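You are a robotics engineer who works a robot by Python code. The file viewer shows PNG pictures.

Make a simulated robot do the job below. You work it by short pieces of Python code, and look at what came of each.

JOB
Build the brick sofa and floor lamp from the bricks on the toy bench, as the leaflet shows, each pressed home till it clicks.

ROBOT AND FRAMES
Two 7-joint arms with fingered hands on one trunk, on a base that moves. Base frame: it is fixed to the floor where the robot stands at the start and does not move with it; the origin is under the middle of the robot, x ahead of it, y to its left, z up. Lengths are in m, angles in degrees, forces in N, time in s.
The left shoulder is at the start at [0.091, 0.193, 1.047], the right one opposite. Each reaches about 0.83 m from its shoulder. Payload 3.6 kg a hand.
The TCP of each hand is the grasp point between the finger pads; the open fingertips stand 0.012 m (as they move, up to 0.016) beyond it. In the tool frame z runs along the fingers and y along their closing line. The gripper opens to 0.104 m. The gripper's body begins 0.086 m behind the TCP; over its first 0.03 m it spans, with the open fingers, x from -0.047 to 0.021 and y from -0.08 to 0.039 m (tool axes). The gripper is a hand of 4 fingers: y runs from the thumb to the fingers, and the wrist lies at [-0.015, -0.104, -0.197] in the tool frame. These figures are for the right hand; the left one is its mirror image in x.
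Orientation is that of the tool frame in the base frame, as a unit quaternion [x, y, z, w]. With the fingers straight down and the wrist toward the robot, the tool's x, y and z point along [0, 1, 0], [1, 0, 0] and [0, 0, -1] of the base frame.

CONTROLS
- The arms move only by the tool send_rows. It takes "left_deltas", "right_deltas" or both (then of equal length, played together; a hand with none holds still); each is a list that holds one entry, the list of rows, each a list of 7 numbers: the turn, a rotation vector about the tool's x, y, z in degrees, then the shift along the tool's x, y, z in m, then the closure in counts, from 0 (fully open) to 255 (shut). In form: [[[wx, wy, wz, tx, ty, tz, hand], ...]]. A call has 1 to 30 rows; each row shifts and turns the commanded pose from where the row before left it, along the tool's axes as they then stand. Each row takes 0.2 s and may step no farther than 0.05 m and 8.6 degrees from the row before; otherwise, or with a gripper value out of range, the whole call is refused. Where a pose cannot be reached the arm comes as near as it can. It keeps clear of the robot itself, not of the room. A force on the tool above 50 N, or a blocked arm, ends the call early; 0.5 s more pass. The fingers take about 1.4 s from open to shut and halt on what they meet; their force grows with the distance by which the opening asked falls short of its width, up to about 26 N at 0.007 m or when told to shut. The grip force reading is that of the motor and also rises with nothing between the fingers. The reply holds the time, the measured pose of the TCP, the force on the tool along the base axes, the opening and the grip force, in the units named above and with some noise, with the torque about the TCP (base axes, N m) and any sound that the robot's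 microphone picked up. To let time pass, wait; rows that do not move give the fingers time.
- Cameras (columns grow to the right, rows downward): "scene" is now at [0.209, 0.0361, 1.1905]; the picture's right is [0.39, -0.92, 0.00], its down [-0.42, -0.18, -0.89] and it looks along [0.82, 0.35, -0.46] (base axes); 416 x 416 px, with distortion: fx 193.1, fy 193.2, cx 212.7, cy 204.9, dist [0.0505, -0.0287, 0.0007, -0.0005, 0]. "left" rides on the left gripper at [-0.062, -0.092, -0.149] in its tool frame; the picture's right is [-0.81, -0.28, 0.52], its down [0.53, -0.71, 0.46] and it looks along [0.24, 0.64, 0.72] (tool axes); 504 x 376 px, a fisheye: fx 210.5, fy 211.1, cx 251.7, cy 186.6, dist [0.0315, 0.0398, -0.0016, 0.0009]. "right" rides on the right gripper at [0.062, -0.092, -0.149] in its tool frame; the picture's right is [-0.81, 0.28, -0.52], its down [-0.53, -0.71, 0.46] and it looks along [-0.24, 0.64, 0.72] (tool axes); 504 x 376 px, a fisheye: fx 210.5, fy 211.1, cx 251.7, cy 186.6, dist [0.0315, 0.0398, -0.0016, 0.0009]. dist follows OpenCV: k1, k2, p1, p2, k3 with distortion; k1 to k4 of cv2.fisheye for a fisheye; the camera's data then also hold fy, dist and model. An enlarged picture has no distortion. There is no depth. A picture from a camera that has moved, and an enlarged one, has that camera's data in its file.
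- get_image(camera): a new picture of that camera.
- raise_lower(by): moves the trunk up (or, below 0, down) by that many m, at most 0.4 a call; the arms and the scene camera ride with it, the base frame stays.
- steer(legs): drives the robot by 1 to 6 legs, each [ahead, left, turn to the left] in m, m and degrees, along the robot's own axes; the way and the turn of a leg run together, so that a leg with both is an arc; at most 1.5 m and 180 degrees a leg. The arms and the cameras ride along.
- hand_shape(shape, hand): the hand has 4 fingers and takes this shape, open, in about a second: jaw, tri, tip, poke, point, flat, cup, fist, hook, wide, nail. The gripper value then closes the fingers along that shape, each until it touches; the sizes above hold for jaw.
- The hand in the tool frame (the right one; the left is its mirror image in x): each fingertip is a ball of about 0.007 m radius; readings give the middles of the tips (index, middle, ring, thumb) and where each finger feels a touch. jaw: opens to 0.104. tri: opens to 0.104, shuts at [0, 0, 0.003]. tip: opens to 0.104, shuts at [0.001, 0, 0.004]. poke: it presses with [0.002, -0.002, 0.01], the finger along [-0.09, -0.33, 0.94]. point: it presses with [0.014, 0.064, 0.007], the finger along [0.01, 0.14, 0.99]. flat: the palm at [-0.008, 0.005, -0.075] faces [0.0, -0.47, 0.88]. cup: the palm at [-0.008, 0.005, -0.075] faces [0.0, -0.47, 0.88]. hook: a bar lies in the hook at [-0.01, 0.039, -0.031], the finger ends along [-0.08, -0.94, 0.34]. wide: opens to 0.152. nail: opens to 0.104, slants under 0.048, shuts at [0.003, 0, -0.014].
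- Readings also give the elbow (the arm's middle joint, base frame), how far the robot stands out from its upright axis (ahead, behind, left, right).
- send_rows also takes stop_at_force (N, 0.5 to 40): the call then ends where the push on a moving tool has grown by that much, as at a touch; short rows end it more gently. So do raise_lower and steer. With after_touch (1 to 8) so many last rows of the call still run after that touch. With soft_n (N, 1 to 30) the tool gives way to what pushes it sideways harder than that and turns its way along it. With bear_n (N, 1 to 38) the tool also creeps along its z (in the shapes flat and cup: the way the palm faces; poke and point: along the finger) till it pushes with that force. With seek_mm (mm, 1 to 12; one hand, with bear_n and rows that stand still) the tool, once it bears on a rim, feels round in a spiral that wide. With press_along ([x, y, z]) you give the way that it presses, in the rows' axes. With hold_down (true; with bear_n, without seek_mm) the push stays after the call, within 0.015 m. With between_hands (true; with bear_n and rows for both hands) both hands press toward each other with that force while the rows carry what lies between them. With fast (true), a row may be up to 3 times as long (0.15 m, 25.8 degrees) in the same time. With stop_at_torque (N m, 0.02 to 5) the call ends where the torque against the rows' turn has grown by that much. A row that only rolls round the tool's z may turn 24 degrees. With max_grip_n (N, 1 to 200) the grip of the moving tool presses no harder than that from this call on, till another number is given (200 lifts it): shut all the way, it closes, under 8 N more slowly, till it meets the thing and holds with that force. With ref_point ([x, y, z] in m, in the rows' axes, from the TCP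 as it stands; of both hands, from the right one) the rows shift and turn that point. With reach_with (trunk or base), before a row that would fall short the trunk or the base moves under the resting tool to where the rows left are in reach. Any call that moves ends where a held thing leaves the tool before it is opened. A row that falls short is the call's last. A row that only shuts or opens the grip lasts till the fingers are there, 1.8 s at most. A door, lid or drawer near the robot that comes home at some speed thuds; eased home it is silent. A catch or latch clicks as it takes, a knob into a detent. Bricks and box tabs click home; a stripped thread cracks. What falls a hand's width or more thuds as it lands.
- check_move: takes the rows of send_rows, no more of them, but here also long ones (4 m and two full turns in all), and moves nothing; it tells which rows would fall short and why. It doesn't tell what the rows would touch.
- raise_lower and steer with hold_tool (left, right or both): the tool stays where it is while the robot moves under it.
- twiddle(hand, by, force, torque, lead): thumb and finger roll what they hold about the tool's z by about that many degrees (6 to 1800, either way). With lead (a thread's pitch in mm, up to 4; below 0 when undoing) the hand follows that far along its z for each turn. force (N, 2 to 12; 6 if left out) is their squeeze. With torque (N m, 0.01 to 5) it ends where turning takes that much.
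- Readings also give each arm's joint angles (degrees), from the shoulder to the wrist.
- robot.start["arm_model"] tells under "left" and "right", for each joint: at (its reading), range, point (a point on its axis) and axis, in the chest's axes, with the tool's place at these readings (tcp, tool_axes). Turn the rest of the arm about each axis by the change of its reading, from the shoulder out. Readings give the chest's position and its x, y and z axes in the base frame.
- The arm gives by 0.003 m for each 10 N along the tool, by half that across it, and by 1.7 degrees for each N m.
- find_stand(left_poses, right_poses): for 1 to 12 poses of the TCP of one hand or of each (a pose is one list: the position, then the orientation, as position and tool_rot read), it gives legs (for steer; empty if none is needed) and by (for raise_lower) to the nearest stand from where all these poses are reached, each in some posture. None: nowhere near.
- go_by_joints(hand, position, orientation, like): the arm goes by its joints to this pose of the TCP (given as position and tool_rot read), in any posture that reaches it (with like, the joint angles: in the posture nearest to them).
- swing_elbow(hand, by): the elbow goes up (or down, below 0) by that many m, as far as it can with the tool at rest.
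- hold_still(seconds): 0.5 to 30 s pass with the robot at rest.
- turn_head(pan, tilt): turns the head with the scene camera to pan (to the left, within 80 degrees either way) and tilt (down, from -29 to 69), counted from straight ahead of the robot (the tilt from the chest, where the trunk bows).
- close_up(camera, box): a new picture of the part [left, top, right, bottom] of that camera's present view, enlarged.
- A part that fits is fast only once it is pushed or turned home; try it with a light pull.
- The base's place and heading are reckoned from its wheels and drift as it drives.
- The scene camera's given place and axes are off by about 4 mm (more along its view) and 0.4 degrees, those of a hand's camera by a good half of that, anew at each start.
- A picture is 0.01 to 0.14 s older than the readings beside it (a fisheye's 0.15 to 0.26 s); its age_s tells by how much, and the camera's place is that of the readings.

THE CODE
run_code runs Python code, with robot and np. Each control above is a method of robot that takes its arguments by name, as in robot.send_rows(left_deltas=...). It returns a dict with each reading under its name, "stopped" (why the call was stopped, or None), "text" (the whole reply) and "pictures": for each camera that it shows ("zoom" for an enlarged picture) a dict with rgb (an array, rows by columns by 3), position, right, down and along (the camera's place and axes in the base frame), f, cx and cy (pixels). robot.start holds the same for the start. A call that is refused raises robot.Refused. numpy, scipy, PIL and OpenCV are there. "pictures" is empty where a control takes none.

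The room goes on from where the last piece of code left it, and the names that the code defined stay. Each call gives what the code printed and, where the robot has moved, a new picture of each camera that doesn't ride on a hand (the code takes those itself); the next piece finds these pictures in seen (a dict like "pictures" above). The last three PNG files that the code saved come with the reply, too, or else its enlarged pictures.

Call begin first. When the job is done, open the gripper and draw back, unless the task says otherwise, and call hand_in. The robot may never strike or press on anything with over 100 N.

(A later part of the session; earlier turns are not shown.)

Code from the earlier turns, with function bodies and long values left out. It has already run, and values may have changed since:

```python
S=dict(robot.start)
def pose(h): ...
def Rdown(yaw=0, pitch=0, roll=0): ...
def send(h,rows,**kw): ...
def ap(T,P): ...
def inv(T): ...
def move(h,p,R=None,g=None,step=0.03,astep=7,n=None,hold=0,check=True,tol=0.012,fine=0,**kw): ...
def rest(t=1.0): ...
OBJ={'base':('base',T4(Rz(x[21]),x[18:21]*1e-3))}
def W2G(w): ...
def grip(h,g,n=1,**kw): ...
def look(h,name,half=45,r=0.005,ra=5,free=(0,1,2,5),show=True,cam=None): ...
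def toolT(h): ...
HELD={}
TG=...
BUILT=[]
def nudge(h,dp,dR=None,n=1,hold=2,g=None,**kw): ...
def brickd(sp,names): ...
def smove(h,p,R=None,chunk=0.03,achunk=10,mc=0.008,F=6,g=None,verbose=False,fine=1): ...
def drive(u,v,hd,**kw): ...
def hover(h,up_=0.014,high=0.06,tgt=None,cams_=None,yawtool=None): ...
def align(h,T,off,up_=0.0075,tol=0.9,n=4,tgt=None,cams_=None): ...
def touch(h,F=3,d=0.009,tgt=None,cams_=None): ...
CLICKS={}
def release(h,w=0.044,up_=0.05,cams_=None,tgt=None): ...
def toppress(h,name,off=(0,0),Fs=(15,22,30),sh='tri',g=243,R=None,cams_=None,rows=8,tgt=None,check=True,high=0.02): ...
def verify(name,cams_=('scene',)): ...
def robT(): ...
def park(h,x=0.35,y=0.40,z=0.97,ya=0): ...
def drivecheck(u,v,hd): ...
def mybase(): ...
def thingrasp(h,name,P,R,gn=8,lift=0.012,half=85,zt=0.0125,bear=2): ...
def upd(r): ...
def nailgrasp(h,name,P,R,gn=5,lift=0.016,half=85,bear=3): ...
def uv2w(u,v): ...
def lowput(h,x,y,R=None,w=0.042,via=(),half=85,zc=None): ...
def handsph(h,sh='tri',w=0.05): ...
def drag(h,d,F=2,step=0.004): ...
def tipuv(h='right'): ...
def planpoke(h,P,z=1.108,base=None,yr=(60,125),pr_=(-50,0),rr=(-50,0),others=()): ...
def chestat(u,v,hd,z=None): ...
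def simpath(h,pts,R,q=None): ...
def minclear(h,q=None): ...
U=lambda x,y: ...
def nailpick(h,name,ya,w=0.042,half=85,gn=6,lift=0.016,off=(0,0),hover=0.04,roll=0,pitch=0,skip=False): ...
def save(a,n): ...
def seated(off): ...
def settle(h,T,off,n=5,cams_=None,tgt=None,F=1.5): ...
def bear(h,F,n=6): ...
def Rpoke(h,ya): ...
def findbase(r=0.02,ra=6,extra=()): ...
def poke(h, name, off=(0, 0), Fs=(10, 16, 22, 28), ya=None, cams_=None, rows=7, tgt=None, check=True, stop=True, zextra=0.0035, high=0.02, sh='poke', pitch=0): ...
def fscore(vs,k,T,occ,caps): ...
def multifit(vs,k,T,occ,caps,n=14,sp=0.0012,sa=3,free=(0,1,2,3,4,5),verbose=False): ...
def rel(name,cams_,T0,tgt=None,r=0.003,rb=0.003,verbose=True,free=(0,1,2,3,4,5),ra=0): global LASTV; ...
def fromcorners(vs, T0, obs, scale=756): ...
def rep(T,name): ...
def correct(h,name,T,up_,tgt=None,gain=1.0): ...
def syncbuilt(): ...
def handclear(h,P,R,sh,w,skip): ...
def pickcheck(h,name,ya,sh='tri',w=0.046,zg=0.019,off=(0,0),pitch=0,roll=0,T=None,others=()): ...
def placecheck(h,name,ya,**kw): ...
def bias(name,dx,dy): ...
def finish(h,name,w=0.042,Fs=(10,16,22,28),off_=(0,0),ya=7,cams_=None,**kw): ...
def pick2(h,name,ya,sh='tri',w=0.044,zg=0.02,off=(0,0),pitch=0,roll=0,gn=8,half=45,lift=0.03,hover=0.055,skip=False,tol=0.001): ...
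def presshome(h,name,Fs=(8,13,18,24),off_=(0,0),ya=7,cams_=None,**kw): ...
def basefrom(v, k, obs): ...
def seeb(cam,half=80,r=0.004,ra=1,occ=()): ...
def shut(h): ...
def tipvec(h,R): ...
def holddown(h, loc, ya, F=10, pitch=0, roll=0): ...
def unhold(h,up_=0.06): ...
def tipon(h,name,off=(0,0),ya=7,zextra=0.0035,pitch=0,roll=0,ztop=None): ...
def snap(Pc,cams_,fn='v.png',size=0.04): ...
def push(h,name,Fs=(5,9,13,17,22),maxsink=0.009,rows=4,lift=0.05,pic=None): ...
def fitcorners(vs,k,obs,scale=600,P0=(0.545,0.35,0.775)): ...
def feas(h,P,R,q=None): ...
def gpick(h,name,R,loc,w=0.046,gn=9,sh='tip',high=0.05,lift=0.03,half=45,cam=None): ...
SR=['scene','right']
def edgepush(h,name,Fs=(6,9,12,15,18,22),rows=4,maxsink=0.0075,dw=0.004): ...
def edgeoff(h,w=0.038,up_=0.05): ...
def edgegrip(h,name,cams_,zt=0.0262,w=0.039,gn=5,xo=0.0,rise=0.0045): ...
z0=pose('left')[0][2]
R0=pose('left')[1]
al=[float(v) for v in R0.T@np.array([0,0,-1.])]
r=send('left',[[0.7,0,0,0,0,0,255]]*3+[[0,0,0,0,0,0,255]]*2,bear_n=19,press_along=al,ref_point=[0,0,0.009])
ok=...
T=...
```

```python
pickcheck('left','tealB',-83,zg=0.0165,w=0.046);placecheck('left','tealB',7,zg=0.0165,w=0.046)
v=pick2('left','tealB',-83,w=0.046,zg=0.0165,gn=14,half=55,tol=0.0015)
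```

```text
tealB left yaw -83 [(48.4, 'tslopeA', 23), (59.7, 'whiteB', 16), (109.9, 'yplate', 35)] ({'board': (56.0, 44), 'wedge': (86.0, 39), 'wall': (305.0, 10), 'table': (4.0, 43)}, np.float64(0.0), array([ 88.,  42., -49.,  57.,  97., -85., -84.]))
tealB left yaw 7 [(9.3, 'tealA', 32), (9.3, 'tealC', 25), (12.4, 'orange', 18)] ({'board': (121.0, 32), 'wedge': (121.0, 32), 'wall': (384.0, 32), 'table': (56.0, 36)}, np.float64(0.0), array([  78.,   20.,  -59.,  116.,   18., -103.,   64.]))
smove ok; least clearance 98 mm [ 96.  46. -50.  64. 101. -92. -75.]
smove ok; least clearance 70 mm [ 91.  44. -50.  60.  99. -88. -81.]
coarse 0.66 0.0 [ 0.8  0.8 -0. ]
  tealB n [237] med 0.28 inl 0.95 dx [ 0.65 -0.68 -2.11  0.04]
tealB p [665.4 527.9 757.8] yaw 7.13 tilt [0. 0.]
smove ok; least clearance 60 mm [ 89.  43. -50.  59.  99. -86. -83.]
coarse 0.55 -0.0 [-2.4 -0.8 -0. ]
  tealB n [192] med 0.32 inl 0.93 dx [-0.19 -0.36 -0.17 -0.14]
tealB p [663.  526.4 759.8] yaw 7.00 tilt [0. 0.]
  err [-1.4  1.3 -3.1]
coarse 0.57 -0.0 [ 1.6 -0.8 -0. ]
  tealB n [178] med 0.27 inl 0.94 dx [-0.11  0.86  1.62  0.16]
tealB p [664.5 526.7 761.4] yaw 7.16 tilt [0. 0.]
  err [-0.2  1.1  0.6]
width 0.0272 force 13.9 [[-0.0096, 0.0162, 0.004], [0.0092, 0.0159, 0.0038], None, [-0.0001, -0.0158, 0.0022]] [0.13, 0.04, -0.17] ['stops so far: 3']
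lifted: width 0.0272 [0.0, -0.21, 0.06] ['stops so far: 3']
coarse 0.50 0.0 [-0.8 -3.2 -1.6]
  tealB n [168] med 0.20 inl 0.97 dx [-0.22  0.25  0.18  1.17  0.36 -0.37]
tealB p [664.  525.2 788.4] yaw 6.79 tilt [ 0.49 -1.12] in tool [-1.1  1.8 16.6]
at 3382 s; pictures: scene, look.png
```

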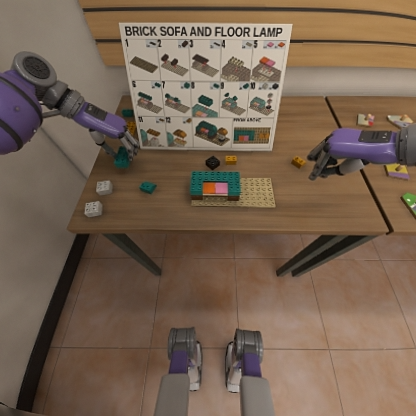

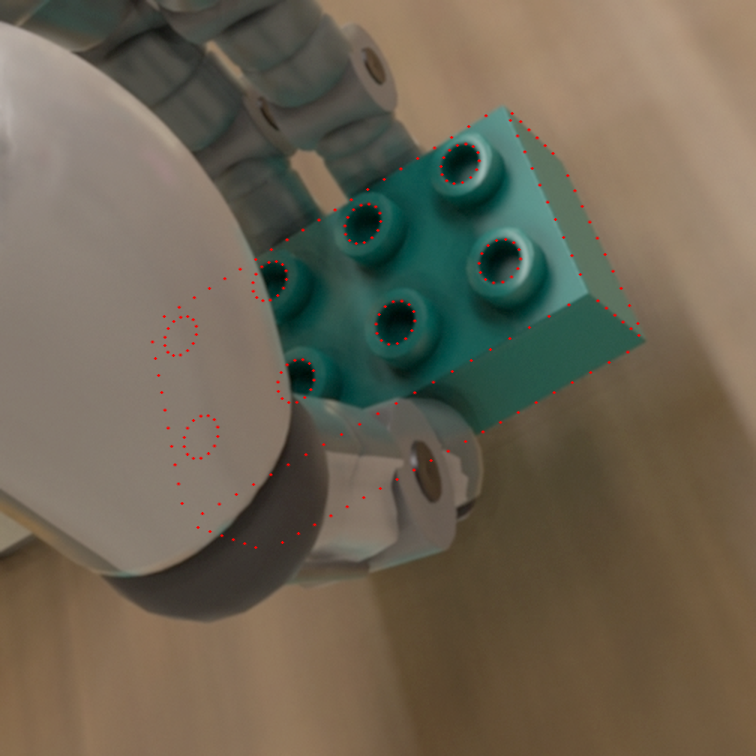

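```python
p0,R0=pose('left');move('left',[p0[0]-0.01,p0[1],0.865],step=0.008)
CL3=['scene','right','left']
T,off=hover('left',up_=0.014,high=0.04,cams_=CL3,yawtool=7)
T,off=align('left',T,off,up_=0.008,tol=0.9,cams_=CL3,n=3)
T,off=touch('left',F=2.5,d=0.009,cams_=CL3)
if off[2]<5.2: T,off=settle('left',T,off,n=4,cams_=CL3,F=1.5)
```

```text
smove ok; least clearance 111 mm [  89.   22.  -65.  119.   27. -106.   72.]
smove ok; least clearance 128 mm [  86.   24.  -66.  118.   24. -102.   72.]
  scene n [427, 1682] med 0.20 inl 0.93 dx [-0.27  0.37 -0.55  0.21  0.   -0.02]
  right n [443, 1575] med 0.28 inl 0.96 dx [ 1.54 -1.01  1.53  0.19 -0.24 -0.09]
  left n [196, 1552] med 0.25 inl 0.93 dx [-0.1  -0.29  0.5   0.06 -0.12 -0.09]
  tealB n [136, 226, 151] med 0.47 inl 0.76 dx [-0.7  -0.73 -0.38 -0.99  1.23 -0.97]
tealB off(col,row,up) mm [-0.84 -2.17 13.54] yaw -1.11 tilt [-1.06 -0.96] | base p [611.6 206.7 759.3] yaw -83.37 tilt [-0.09 -0.17]
  asked [ 2.58 -0.78 -5.56] got [ 3.3  0.9 -3.2] rot asked [0.93 1.08 1.11] got [0.81 1.26 0.91]
tealB off(col,row,up) mm [-0.66  0.81  8.57] yaw 0.99 tilt [1.37 0.3 ] | base p [611.2 206.6 759.8] yaw -83.46 tilt [-0.06 -0.03]
  asked [-0.84 -0.36 -0.58] got [-1.6 -1.2 -0.4] rot asked [-1.33 -0.44 -1.  ] got [-1.2  -0.31 -0.74]
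tealB off(col,row,up) mm [ 0.11 -0.2   7.64] yaw 0.55 tilt [0.79 0.04] | base p [611.6 206.6 759.4] yaw -83.41 tilt [-0.11 -0.11]
touch True [-0.3, 0.37, 0.61] None
tealB off(col,row,up) mm [-0.01  0.03  3.43] yaw 0.20 tilt [ 0.36 -0.12] | base p [610.9 207.2 759.8] yaw -83.39 tilt [-0.11 -0.08]
at 3444 s; pictures: scene, rel.png
```

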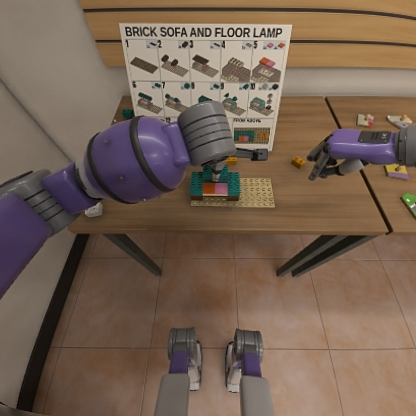

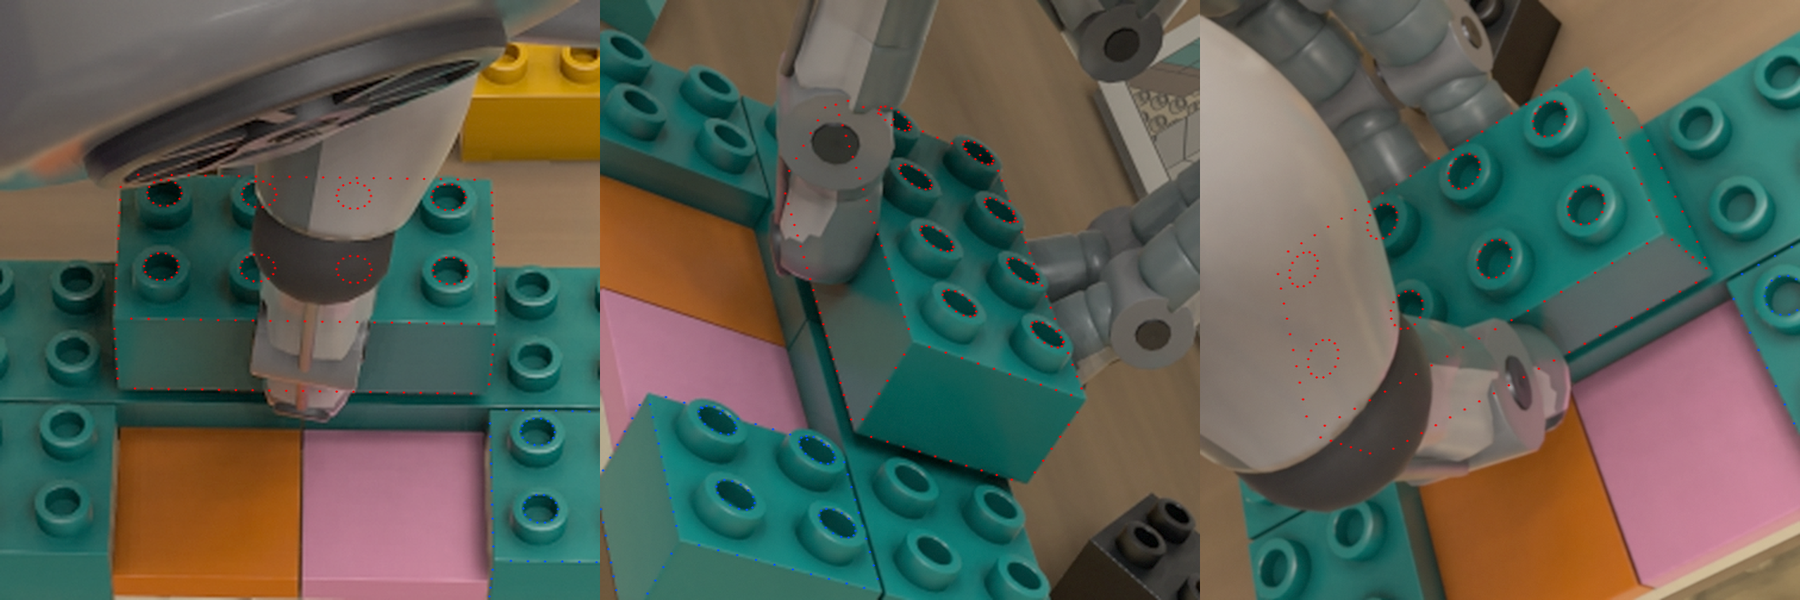

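```python
grip('left',255,max_grip_n=200,n=2);rest(0.5);print(S['left_grasp_force'],S['left_grip_width'])
ok=edgepush('left','tealB',Fs=(10,16,21,25,29),rows=5,maxsink=0.009)
T,off=rel('tealB',CL3,T,None,verbose=False)
```

```text
26.4 0.0238
bear 10 dz -1.8 [-1.72, 0.71, 7.89] None None 0.0239
      [[-0.0076, 0.0156, 0.0043], [0.0098, 0.016, 0.0033], None, [0.0007, -0.0165, 0.0035]] 25.5
bear 16 dz 0.4 [-2.41, 1.51, 14.27] None None 0.0239
      [[-0.0088, 0.0159, 0.005], [0.0096, 0.0164, 0.0034], None, [0.0007, -0.0161, 0.0033]] 26.4
bear 21 dz -4.3 [-2.42, 0.83, 17.88] click None 0.0241
      [[-0.0077, 0.0155, 0.0042], [0.0101, 0.016, 0.0026], None, [0.0009, -0.0159, 0.003]] 26.0
tealB off(col,row,up) mm [-0.    0.   -0.01] yaw 0.16 tilt [0.29 0.26] | base p [611.1 207.4 760.1] yaw -83.26 tilt [-0.01  0.01]
at 3458 s; pictures: scene, rel.png
```

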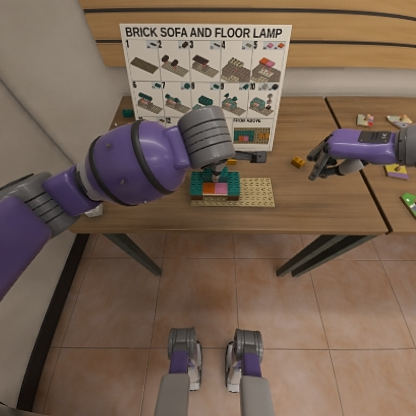

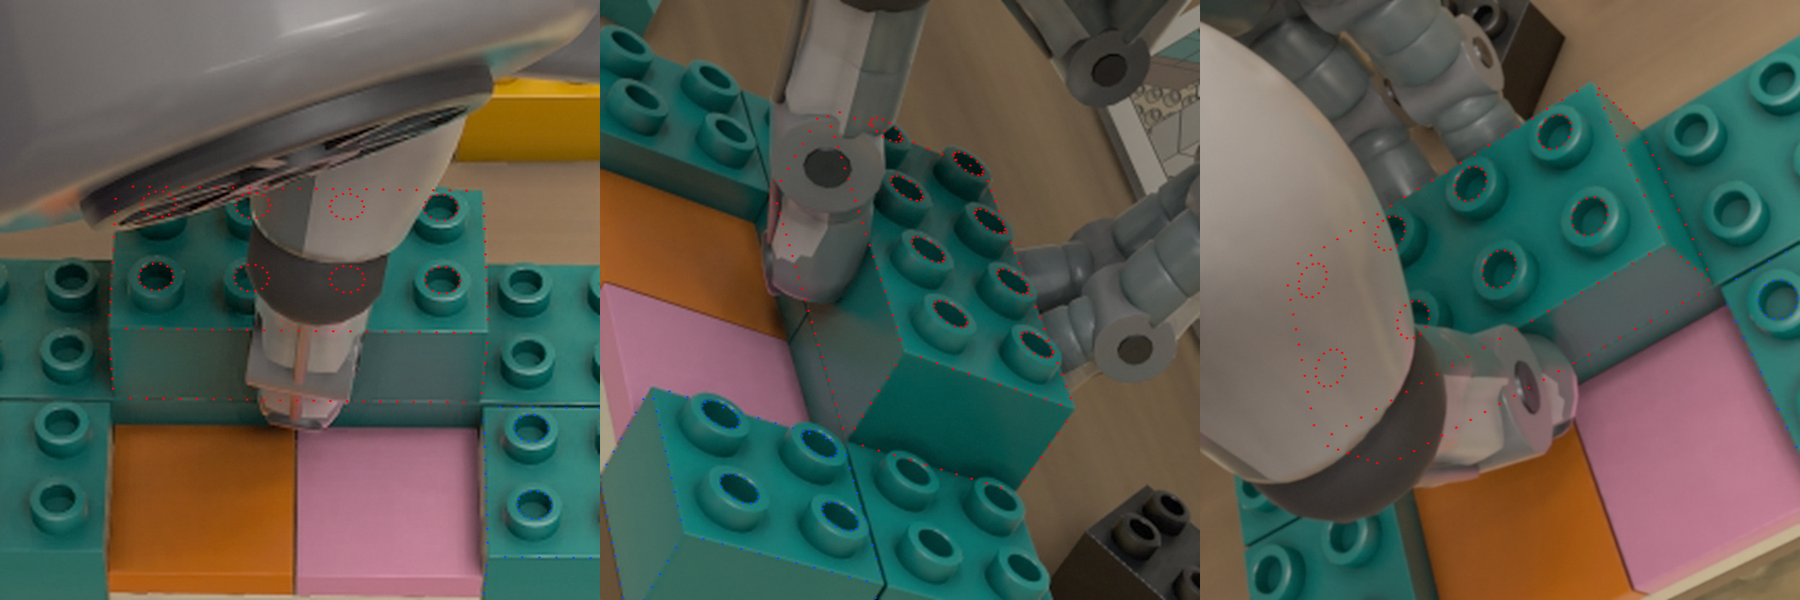

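```python
def letgo(h,name,w=0.046,cams_=None):
    bear(h,5,6);bear(h,1.5,5);HELD.pop(h,None);grip(h,W2G(w));rest(0.5)
    nudge(h,[0,0,0.016],n=4,hold=0);nudge(h,[0,0,0.03],n=4,hold=0);rest(0.8)
    if name not in BUILT: BUILT.append(name)
    findbase(0.004,1.5);return verify(name,cams_ or ['scene',h])
T,off=letgo('left','tealB',cams_=SR)
smove('left',[0.58,0.60,0.90],Rdown(-60,-10),chunk=0.07,achunk=18,fine=0)
OBJ['tslopeA'],OBJ['tslopeB']=OBJ['tslopeB'],OBJ['tslopeA']
look('right','tslopeB',18,cam='scene')
pickcheck('right','tslopeB',76,sh='tip',zg=0.0175,off=(-0.002,0));placecheck('right','tslopeB',7,sh='tip',zg=0.0175,off=(-0.002,0),w=0.03)
```

```text
bear 5 dz 0.5 [0.3, 0.76, 7.48] None None 0.0237
bear 1.5 dz 0.0 [-0.05, 0.41, 2.43] None None 0.0237
  base moved [-0.1 -0.1 -0.1] turned 0.2
tealB off(col,row,up) mm [ 0.06 -0.01 -0.05] yaw 0.05 tilt [0.1 0.1] | base p [611.2 207.4 759.4] yaw -83.03 tilt [-0.13 -0.12]
smove ok; least clearance 146 mm [ 74.  74. -37.  87. 119. -73. -64.]
coarse 0.87 0.0 [-1.6 -1.6 -0. ]
  tslopeB n [167] med 0.26 inl 0.99 dx [0.15 0.23 0.13 0.01]
tslopeB p [593.  440.8 760.2] yaw -13.58 tilt [0. 0.]
tslopeB right yaw 76 [(52.0, 'whiteB', 21), (69.5, 'teal2A', 13), (69.6, 'tealA', 2)] ({'board': (122.0, 40), 'wedge': (130.0, 40), 'wall': (403.0, 21), 'table': (6.0, 36)}, np.float64(0.0), array([ 98.,   2., -84.,  78.,  62., -53.,   5.]))
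tslopeB right yaw 7 [(3.0, 'teal2B', 18), (3.9, 'tealC', 25), (6.0, 'tealB', 25)] ({'board': (125.0, 32), 'wedge': (125.0, 32), 'wall': (389.0, 32), 'table': (56.0, 36)}, np.float64(0.0001), array([ 98.,  32., -81., 118.,  34., -90.,  80.]))
at 3499 s; pictures: scene, base.png, rel.png, look.png
```

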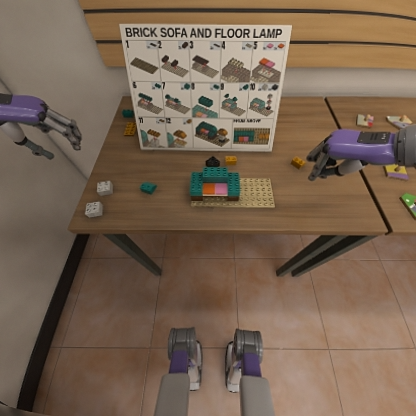

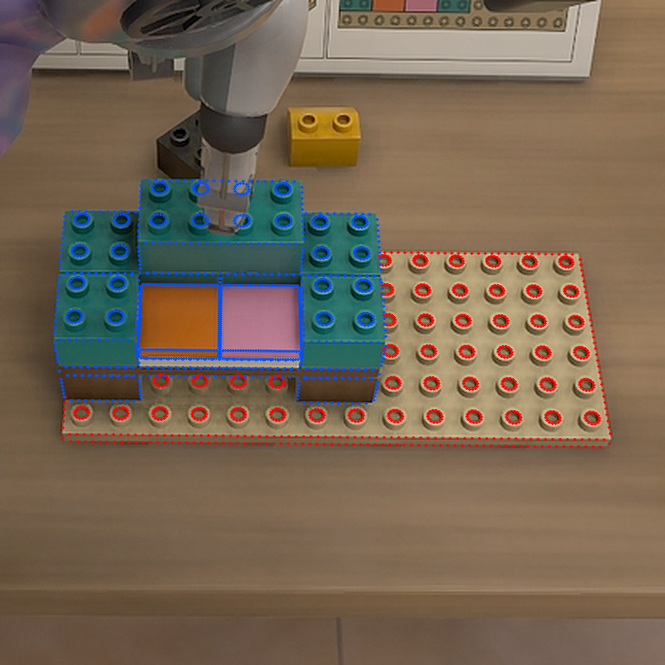

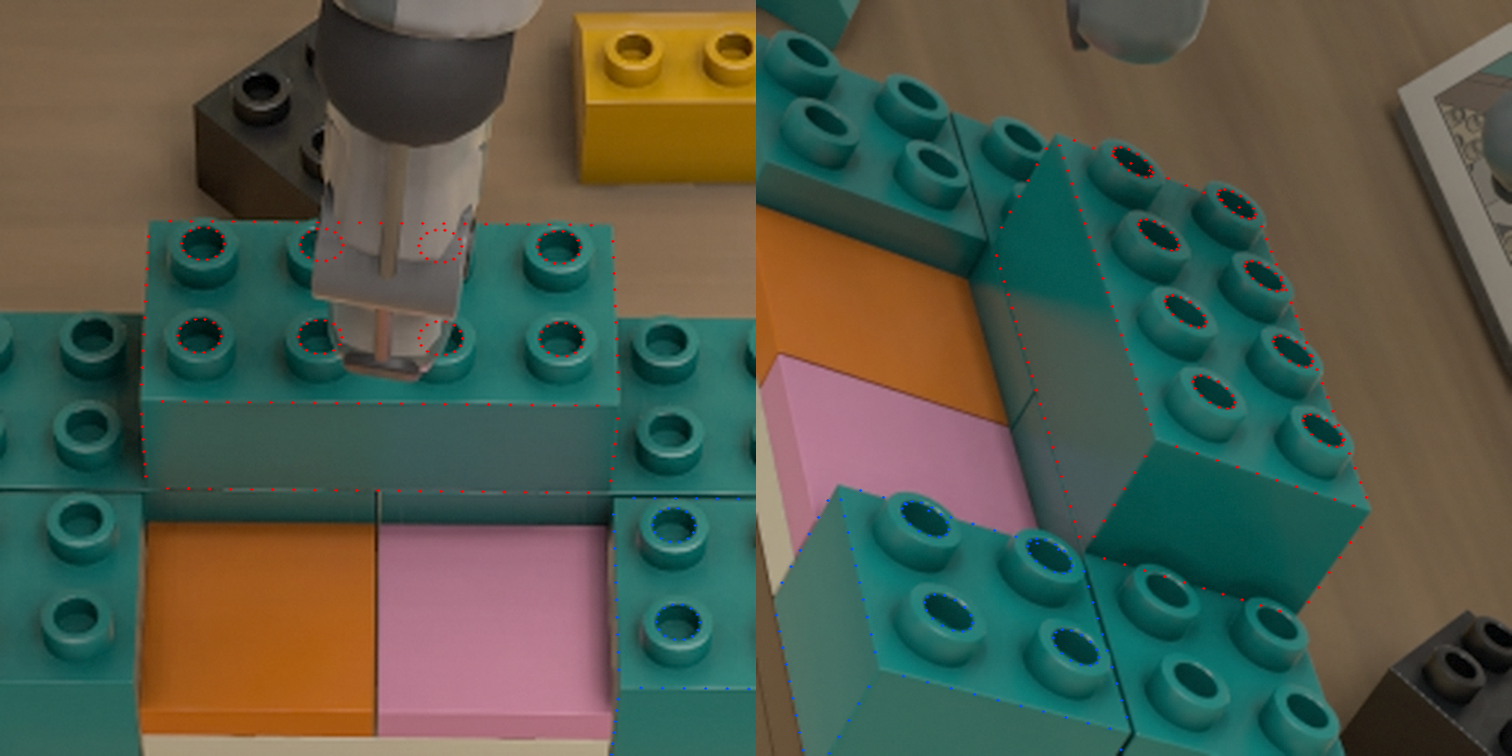

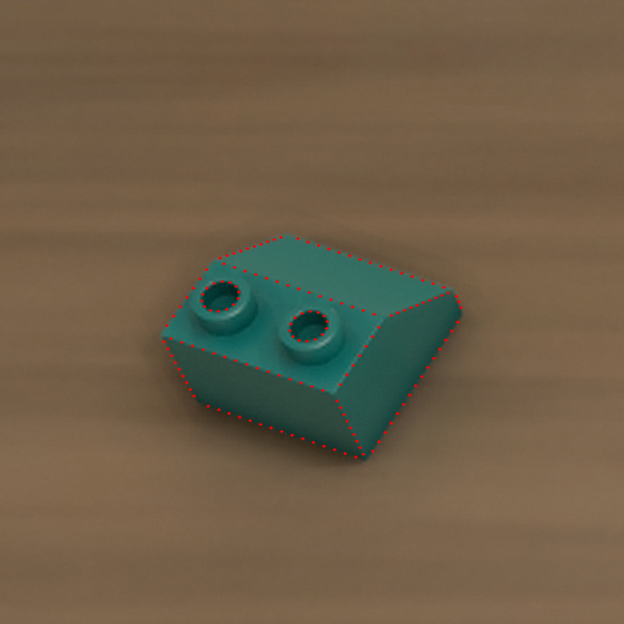

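```python
move('right',pose('right')[0]+[0,0,0.015],step=0.008)
v=pick2('right','tslopeB',76,sh='tip',w=0.046,zg=0.0175,off=(-0.002,0),gn=12,half=45)
```

```text
smove ok; least clearance 171 mm [107.   2. -76.  84.  68. -64.   8.]
smove ok; least clearance 140 mm [100.   3. -79.  82.  63. -59.   6.]
coarse 0.72 0.0 [ 0.8  0.  -0. ]
  tslopeB n [147] med 0.21 inl 0.97 dx [-0.3   0.09 -0.07 -0.28]
tslopeB p [593.5 440.8 759.9] yaw -13.85 tilt [0. 0.]
smove ok; least clearance 123 mm [ 99.   3. -81.  81.  62. -56.   6.]
coarse 0.73 -0.0 [ 0.8  0.8 -0. ]
  tslopeB n [149] med 0.28 inl 0.90 dx [-0.25 -0.28  0.06 -0.  ]
tslopeB p [594.1 441.2 760. ] yaw -13.86 tilt [0. 0.]
  err [ 1.3  1.6 -1.6]
coarse 0.77 -0.0 [-0.8  0.  -0. ]
  tslopeB n [152] med 0.28 inl 0.88 dx [-0.14 -0.82  1.06  0.  ]
tslopeB p [593.  440.6 761.1] yaw -13.86 tilt [0. 0.]
  err [-2.   0.2 -1.9]
coarse 0.68 -0.0 [ 0.   0.8 -0. ]
  tslopeB n [143] med 0.21 inl 0.94 dx [0.16 0.15 0.4  0.15]
tslopeB p [593.4 441.5 761.5] yaw -13.71 tilt [0. 0.]
  err [-0.6  0.8  1.8]
coarse 0.72 -0.0 [ 0.  -1.6 -0. ]
  tslopeB n [134] med 0.24 inl 0.94 dx [ 0.4   0.76 -1.27 -0.03]
tslopeB p [593.6 440.6 760.2] yaw -13.74 tilt [0. 0.]
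  err [ 1.5 -0.7 -2.1]
width 0.0256 force 12.1 [[-0.0003, 0.0172, 0.0042], None, None, [0.0006, -0.0159, 0.003]] [-0.12, 0.13, -0.22] ['stops so far: 3']
lifted: width 0.0256 [0.32, 0.03, -0.08] ['stops so far: 3']
coarse 0.64 0.0 [0.8 0.  2.4]
  tslopeB n [120] med 0.21 inl 0.94 dx [ 0.1  -0.36  0.41  0.16 -0.04 -0.74]
tslopeB p [593.7 441.6 789.8] yaw -14.49 tilt [-0.07 -0.15] in tool [-4.5 -0.7 16.7]
at 3540 s; pictures: scene, look.png
```

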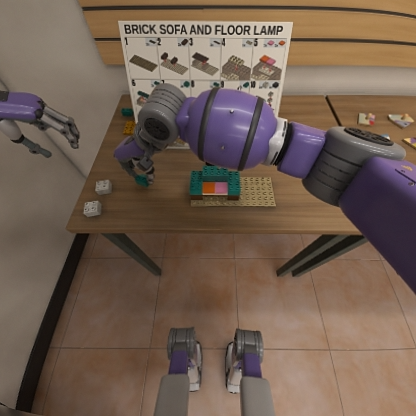

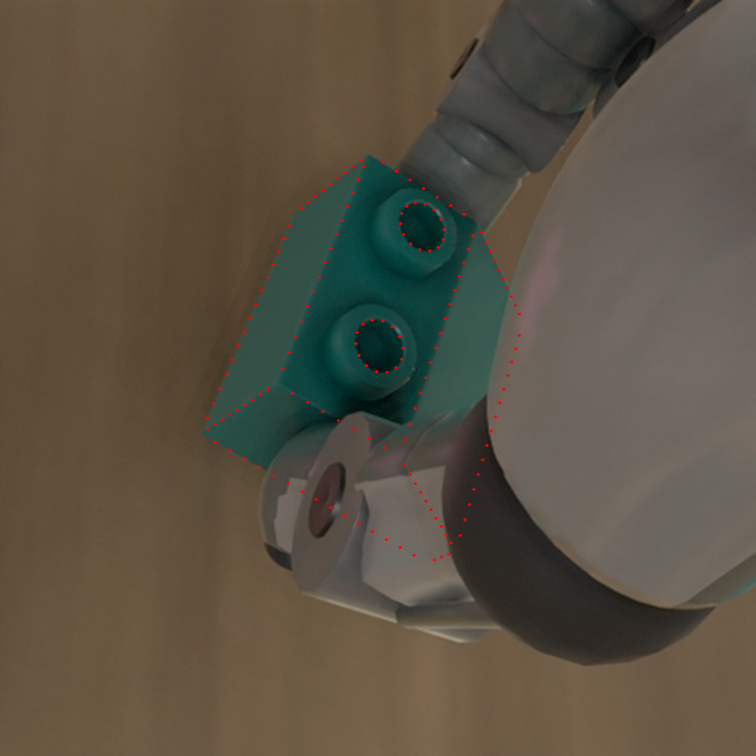

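```python
tg=bias('tslopeB',2,0)
T,off=hover('right',up_=0.028,high=0.045,cams_=['scene','right'],tgt=tg)
T,off=align('right',T,off,up_=0.022,tol=0.9,cams_=['scene','right'],tgt=tg,n=3)
print(HELD['right'][1][:3,3])
```

```text
smove ok; least clearance 145 mm [101.  31. -74. 121.  39. -98.  77.]
smove ok; least clearance 137 mm [ 99.  31. -75. 120.  36. -95.  77.]
  scene n [416, 1869] med 0.20 inl 0.93 dx [-0.22 -0.41  0.28 -0.16 -0.02 -0.03]
  right n [196, 1774] med 0.29 inl 0.94 dx [-0.41 -0.58  0.85 -0.16 -0.2   0.  ]
  tslopeB n [44, 104] med 0.29 inl 0.95 dx [-0.31 -0.75  0.81 -0.56  0.09  0.2 ]
tslopeB off(col,row,up) mm [-0.32  0.94 28.25] yaw 0.22 tilt [0.05 0.18] | base p [610.9 207.4 759.7] yaw -83.07 tilt [ 0.02 -0.08]
  asked [-0.95 -0.37 -6.25] got [ 1.4 -1.  -7.1] rot asked [-0.03 -0.19 -0.22] got [0. 0. 0.]
tslopeB off(col,row,up) mm [ 1.09  0.87 21.36] yaw 2.05 tilt [-0.4   0.41] | base p [610.3 207.3 760.3] yaw -83.06 tilt [ 0.05 -0.07]
  asked [-0.98  0.85  0.67] got [-1.1  3.  -0.7] rot asked [ 0.44 -0.36 -2.05] got [ 0.44 -0.38 -2.11]
tslopeB off(col,row,up) mm [-1.54  0.07 21.3 ] yaw -2.09 tilt [ 0.51 -0.08] | base p [610.8 207.4 759.8] yaw -83.08 tilt [ 0.04 -0.06]
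  asked [-0.05 -1.36  0.65] got [-1.  -0.3  1.3] rot asked [-0.51  0.01  2.09] got [-0.58  0.05  1.95]
tslopeB off(col,row,up) mm [-0.16 -0.28 22.62] yaw 0.28 tilt [-0.15  0.2 ] | base p [610.4 207.3 760.3] yaw -83.07 tilt [ 0.04 -0.05]
[-0.0054 -0.0008  0.0165]
at 3560 s; pictures: scene, rel.png
```

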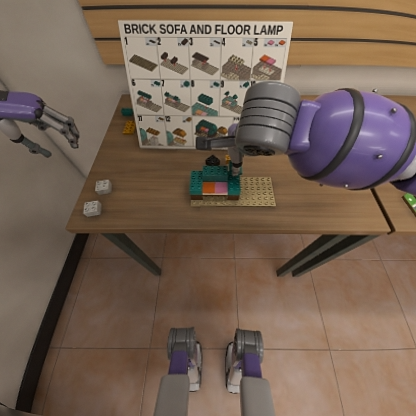

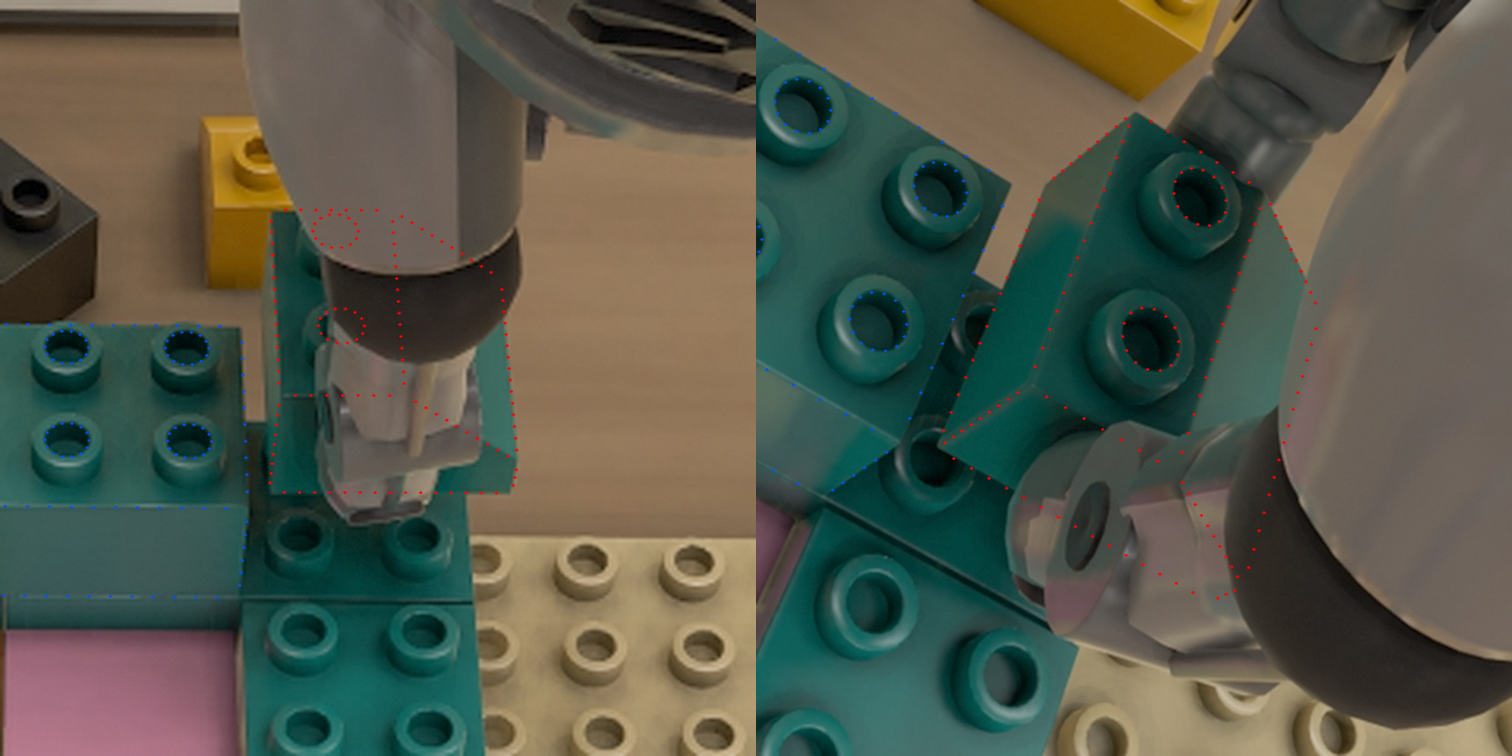

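```python
nudge('right',[0,0,-0.009],n=9,hold=0,stop_at_force=2.5)
T,off=touch('right',F=2,d=0.013,cams_=SR)
if off[2]<5.4: T,off=settle('right',T,off,n=4,cams_=SR,F=1.5)
print(S.get('right_touch'),S['right_grip_width'],HELD['right'][1][:3,3])
```

```text
touch True [-0.33, -0.06, 1.15] None
tslopeB off(col,row,up) mm [ 3.02 -0.68  4.97] yaw 1.11 tilt [ 0.44 -0.25] | base p [610.4 207.3 760.3] yaw -83.07 tilt [ 0.02 -0.08]
  slide [ 0.36  2.48 -0.  ] turn -1.1 [-0.06, -0.06, 2.29] None
tslopeB off(col,row,up) mm [1.33 0.31 4.53] yaw -0.05 tilt [ 0.19 -0.17] | base p [610.3 207.3 760.3] yaw -83.06 tilt [ 0.02 -0.09]
  slide [-0.38  1.03 -0.  ] turn 0.1 [-0.06, -1.04, 1.27] None
tslopeB off(col,row,up) mm [-0.26 -0.67  4.42] yaw -0.11 tilt [-1.55 -0.17] | base p [610.6 207.4 760.4] yaw -83.01 tilt [ 0.02 -0.09]
  slide [ 0.55 -0.13  0.  ] turn 0.1 [-0.64, -0.65, 0.78] None
tslopeB off(col,row,up) mm [ 0.03 -0.21  3.81] yaw -0.10 tilt [-1.39 -0.36] | base p [611.6 207.5 759.8] yaw -82.94 tilt [-0.   -0.08]
[[-0.0002, 0.0171, 0.004], None, None, [0.0004, -0.0155, 0.0034]] 0.0252 [-0.0047  0.0007  0.0171]
at 3572 s; pictures: scene, rel.png
```

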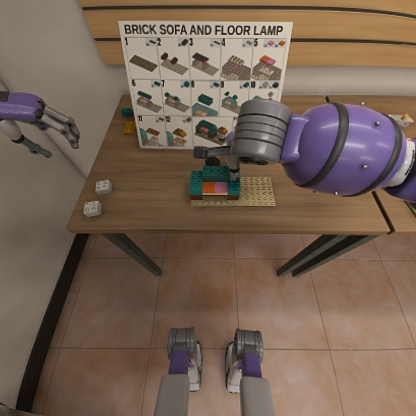

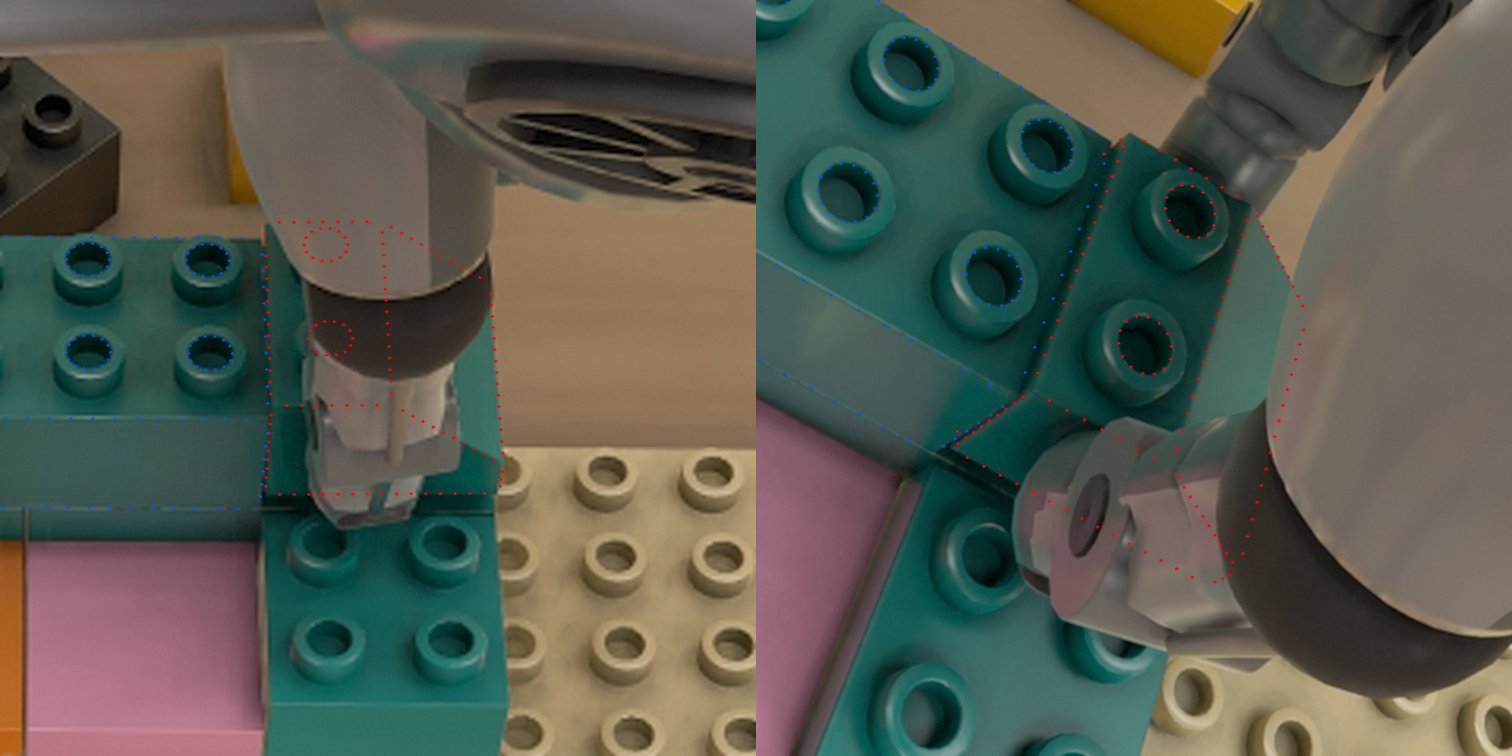

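```python
grip('right',255,max_grip_n=22,n=2);rest(0.5);print(S['right_grasp_force'],S['right_grip_width'])
ok=edgepush('right','tslopeB',Fs=(5,9,12,15,18),rows=4,maxsink=0.007)
T,off=rel('tslopeB',SR,T,None,verbose=False)
```

```text
21.7 0.0233
bear 5 dz -1.3 [-0.06, -0.21, 4.17] None None 0.0232
      [[0.0, 0.0162, 0.0039], None, None, [0.0012, -0.0152, 0.0036]] 22.0
bear 9 dz -1.0 [-0.54, -1.23, 7.48] None None 0.0233
      [[0.0004, 0.016, 0.0043], None, None, [0.0013, -0.015, 0.0027]] 21.8
bear 12 dz -2.8 [-1.6, -1.37, 10.34] None None 0.0238
      [[-0.0001, 0.0165, 0.0048], None, None, [0.0008, -0.0145, 0.0031]] 21.6
bear 15 dz -0.2 [-1.56, -1.52, 12.78] None None 0.0237
      [[-0.0001, 0.0163, 0.0038], None, None, [0.0009, -0.0157, 0.004]] 21.9
bear 18 dz -0.2 [-1.24, -1.75, 17.02] None None 0.0237
      [[0.0, 0.0164, 0.0048], None, None, [0.0017, -0.0172, 0.0051]] 22.2
tslopeB off(col,row,up) mm [-0.34 -0.92  1.67] yaw -0.28 tilt [-1.21  0.15] | base p [612.3 207.8 759.9] yaw -82.30 tilt [ 0.01 -0.07]
at 3579 s; pictures: scene, rel.png
```

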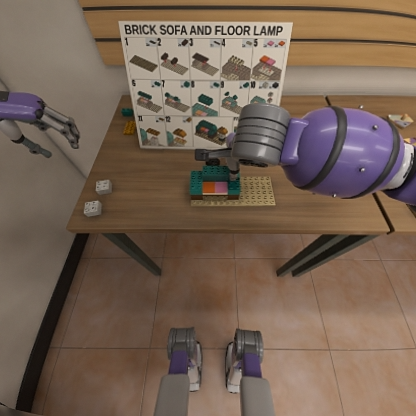

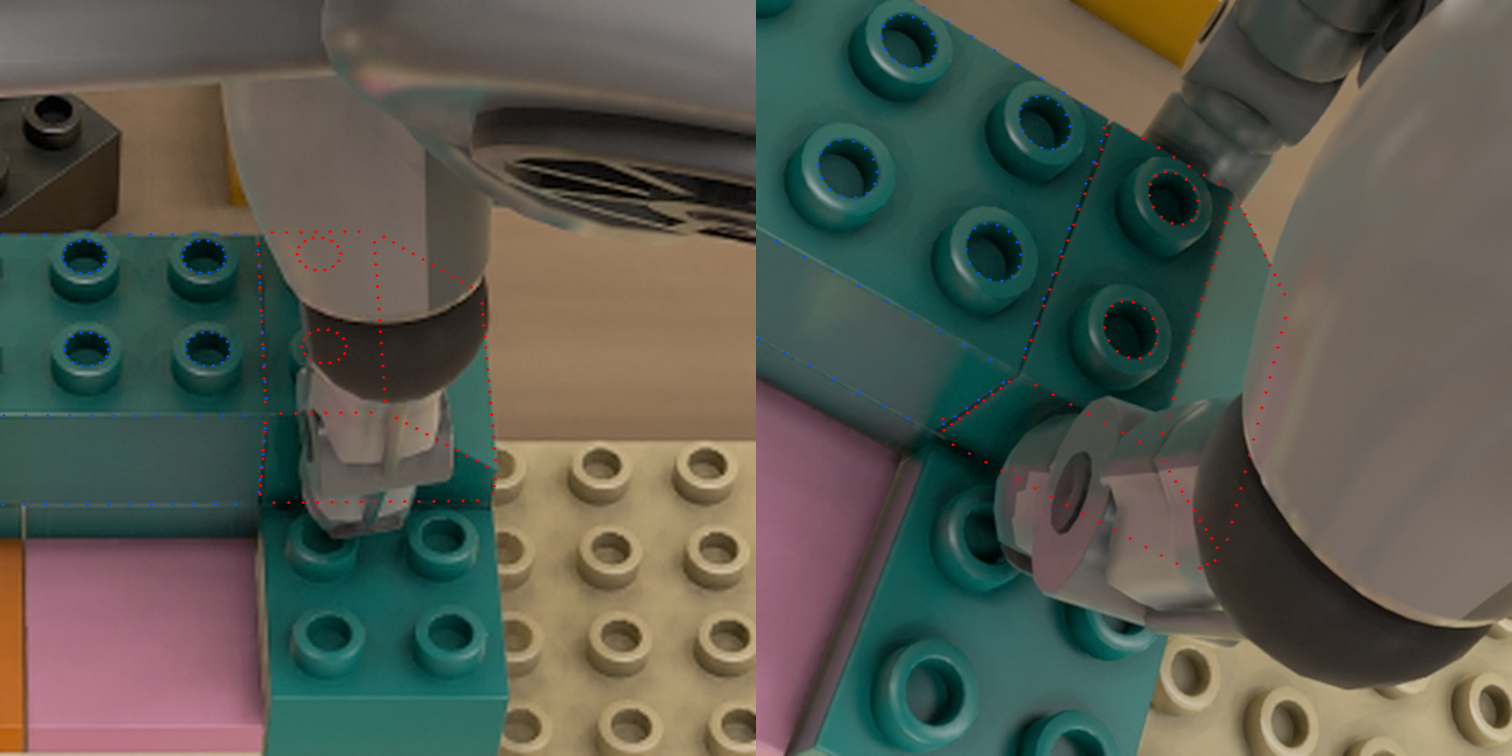

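```python
bear('right',5,6);bear('right',1.5,5);grip('right',W2G(0.040));rest(0.5)
nudge('right',OBJ['base'][1][:3,0]*0.0025+[0,0,0.0016],n=1,hold=1);rest(0.8)
T,off=rel('tslopeB',SR,T,None,verbose=False);print(ap(inv(toolT('right')),OBJ['base'][1]@TG['tslopeB']@np.array([0,0,0.0008,1]))[:3] if False else ap(inv(toolT('right')),ap(OBJ['base'][1]@TG['tslopeB'],[0,0,0.0008])))
```

```text
bear 5 dz 0.5 [-0.32, 0.71, 7.26] None None 0.0237
bear 1.5 dz 0.7 [-0.11, 0.4, 2.4] None None 0.0237
tslopeB off(col,row,up) mm [-0.4  -0.97  1.8 ] yaw -0.13 tilt [-1.26  0.2 ] | base p [612.  207.5 760.2] yaw -82.31 tilt [ 0.06 -0.08]
[-0.0017 -0.0009  0.0163]
at 3585 s; pictures: scene, rel.png
```

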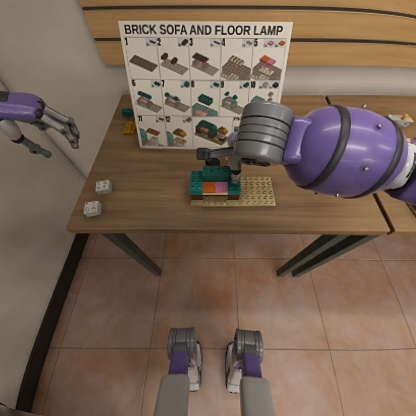

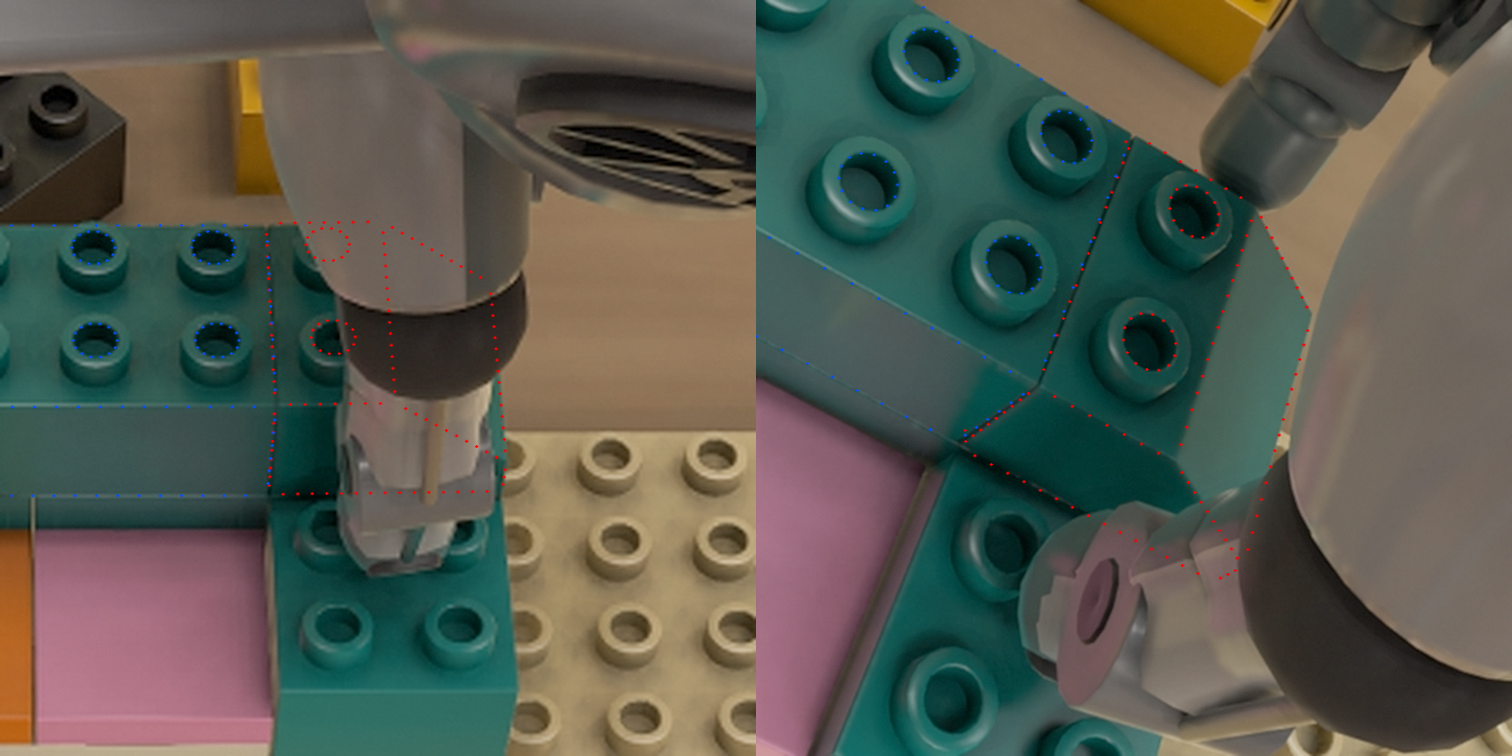

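```python
nudge('right',[0,0,0.0014],n=1,hold=1);rest(0.5);print(ap(inv(toolT('right')),ap(OBJ['base'][1]@TG['tslopeB'],[0,0,0.0008])))
grip('right',255,max_grip_n=20);rest(0.6);print(S['right_grip_width'],S.get('right_touch'),S['right_mean force'])
ok=edgepush('right','tslopeB',Fs=(6,11,15,19,22),rows=4,maxsink=0.005)
T,off=rel('tslopeB',SR,OBJ['base'][1]@TG['tslopeB'],None,verbose=False)
```

```text
[-0.0012 -0.0004  0.0182]
0.0237 [[-0.0001, 0.0145, 0.0037], None, None, [0.0002, -0.0155, 0.0031]] [-0.45, 0.22, -0.1]
bear 6 dz -0.5 [-0.28, -0.7, 5.18] None None 0.0238
      [[0.0005, 0.015, 0.0042], None, None, [-0.0005, -0.016, 0.0034]] 19.9
bear 11 dz -0.6 [-1.0, -1.13, 9.26] click None 0.0239
      [[0.0006, 0.0156, 0.0049], None, None, [0.0002, -0.0165, 0.0032]] 19.4
tslopeB off(col,row,up) mm [-0.12 -0.68  1.23] yaw -0.31 tilt [-1.49  0.39] | base p [611.2 207.8 759.6] yaw -82.57 tilt [ 0.02 -0.1 ]
at 3590 s; pictures: scene, rel.png
```

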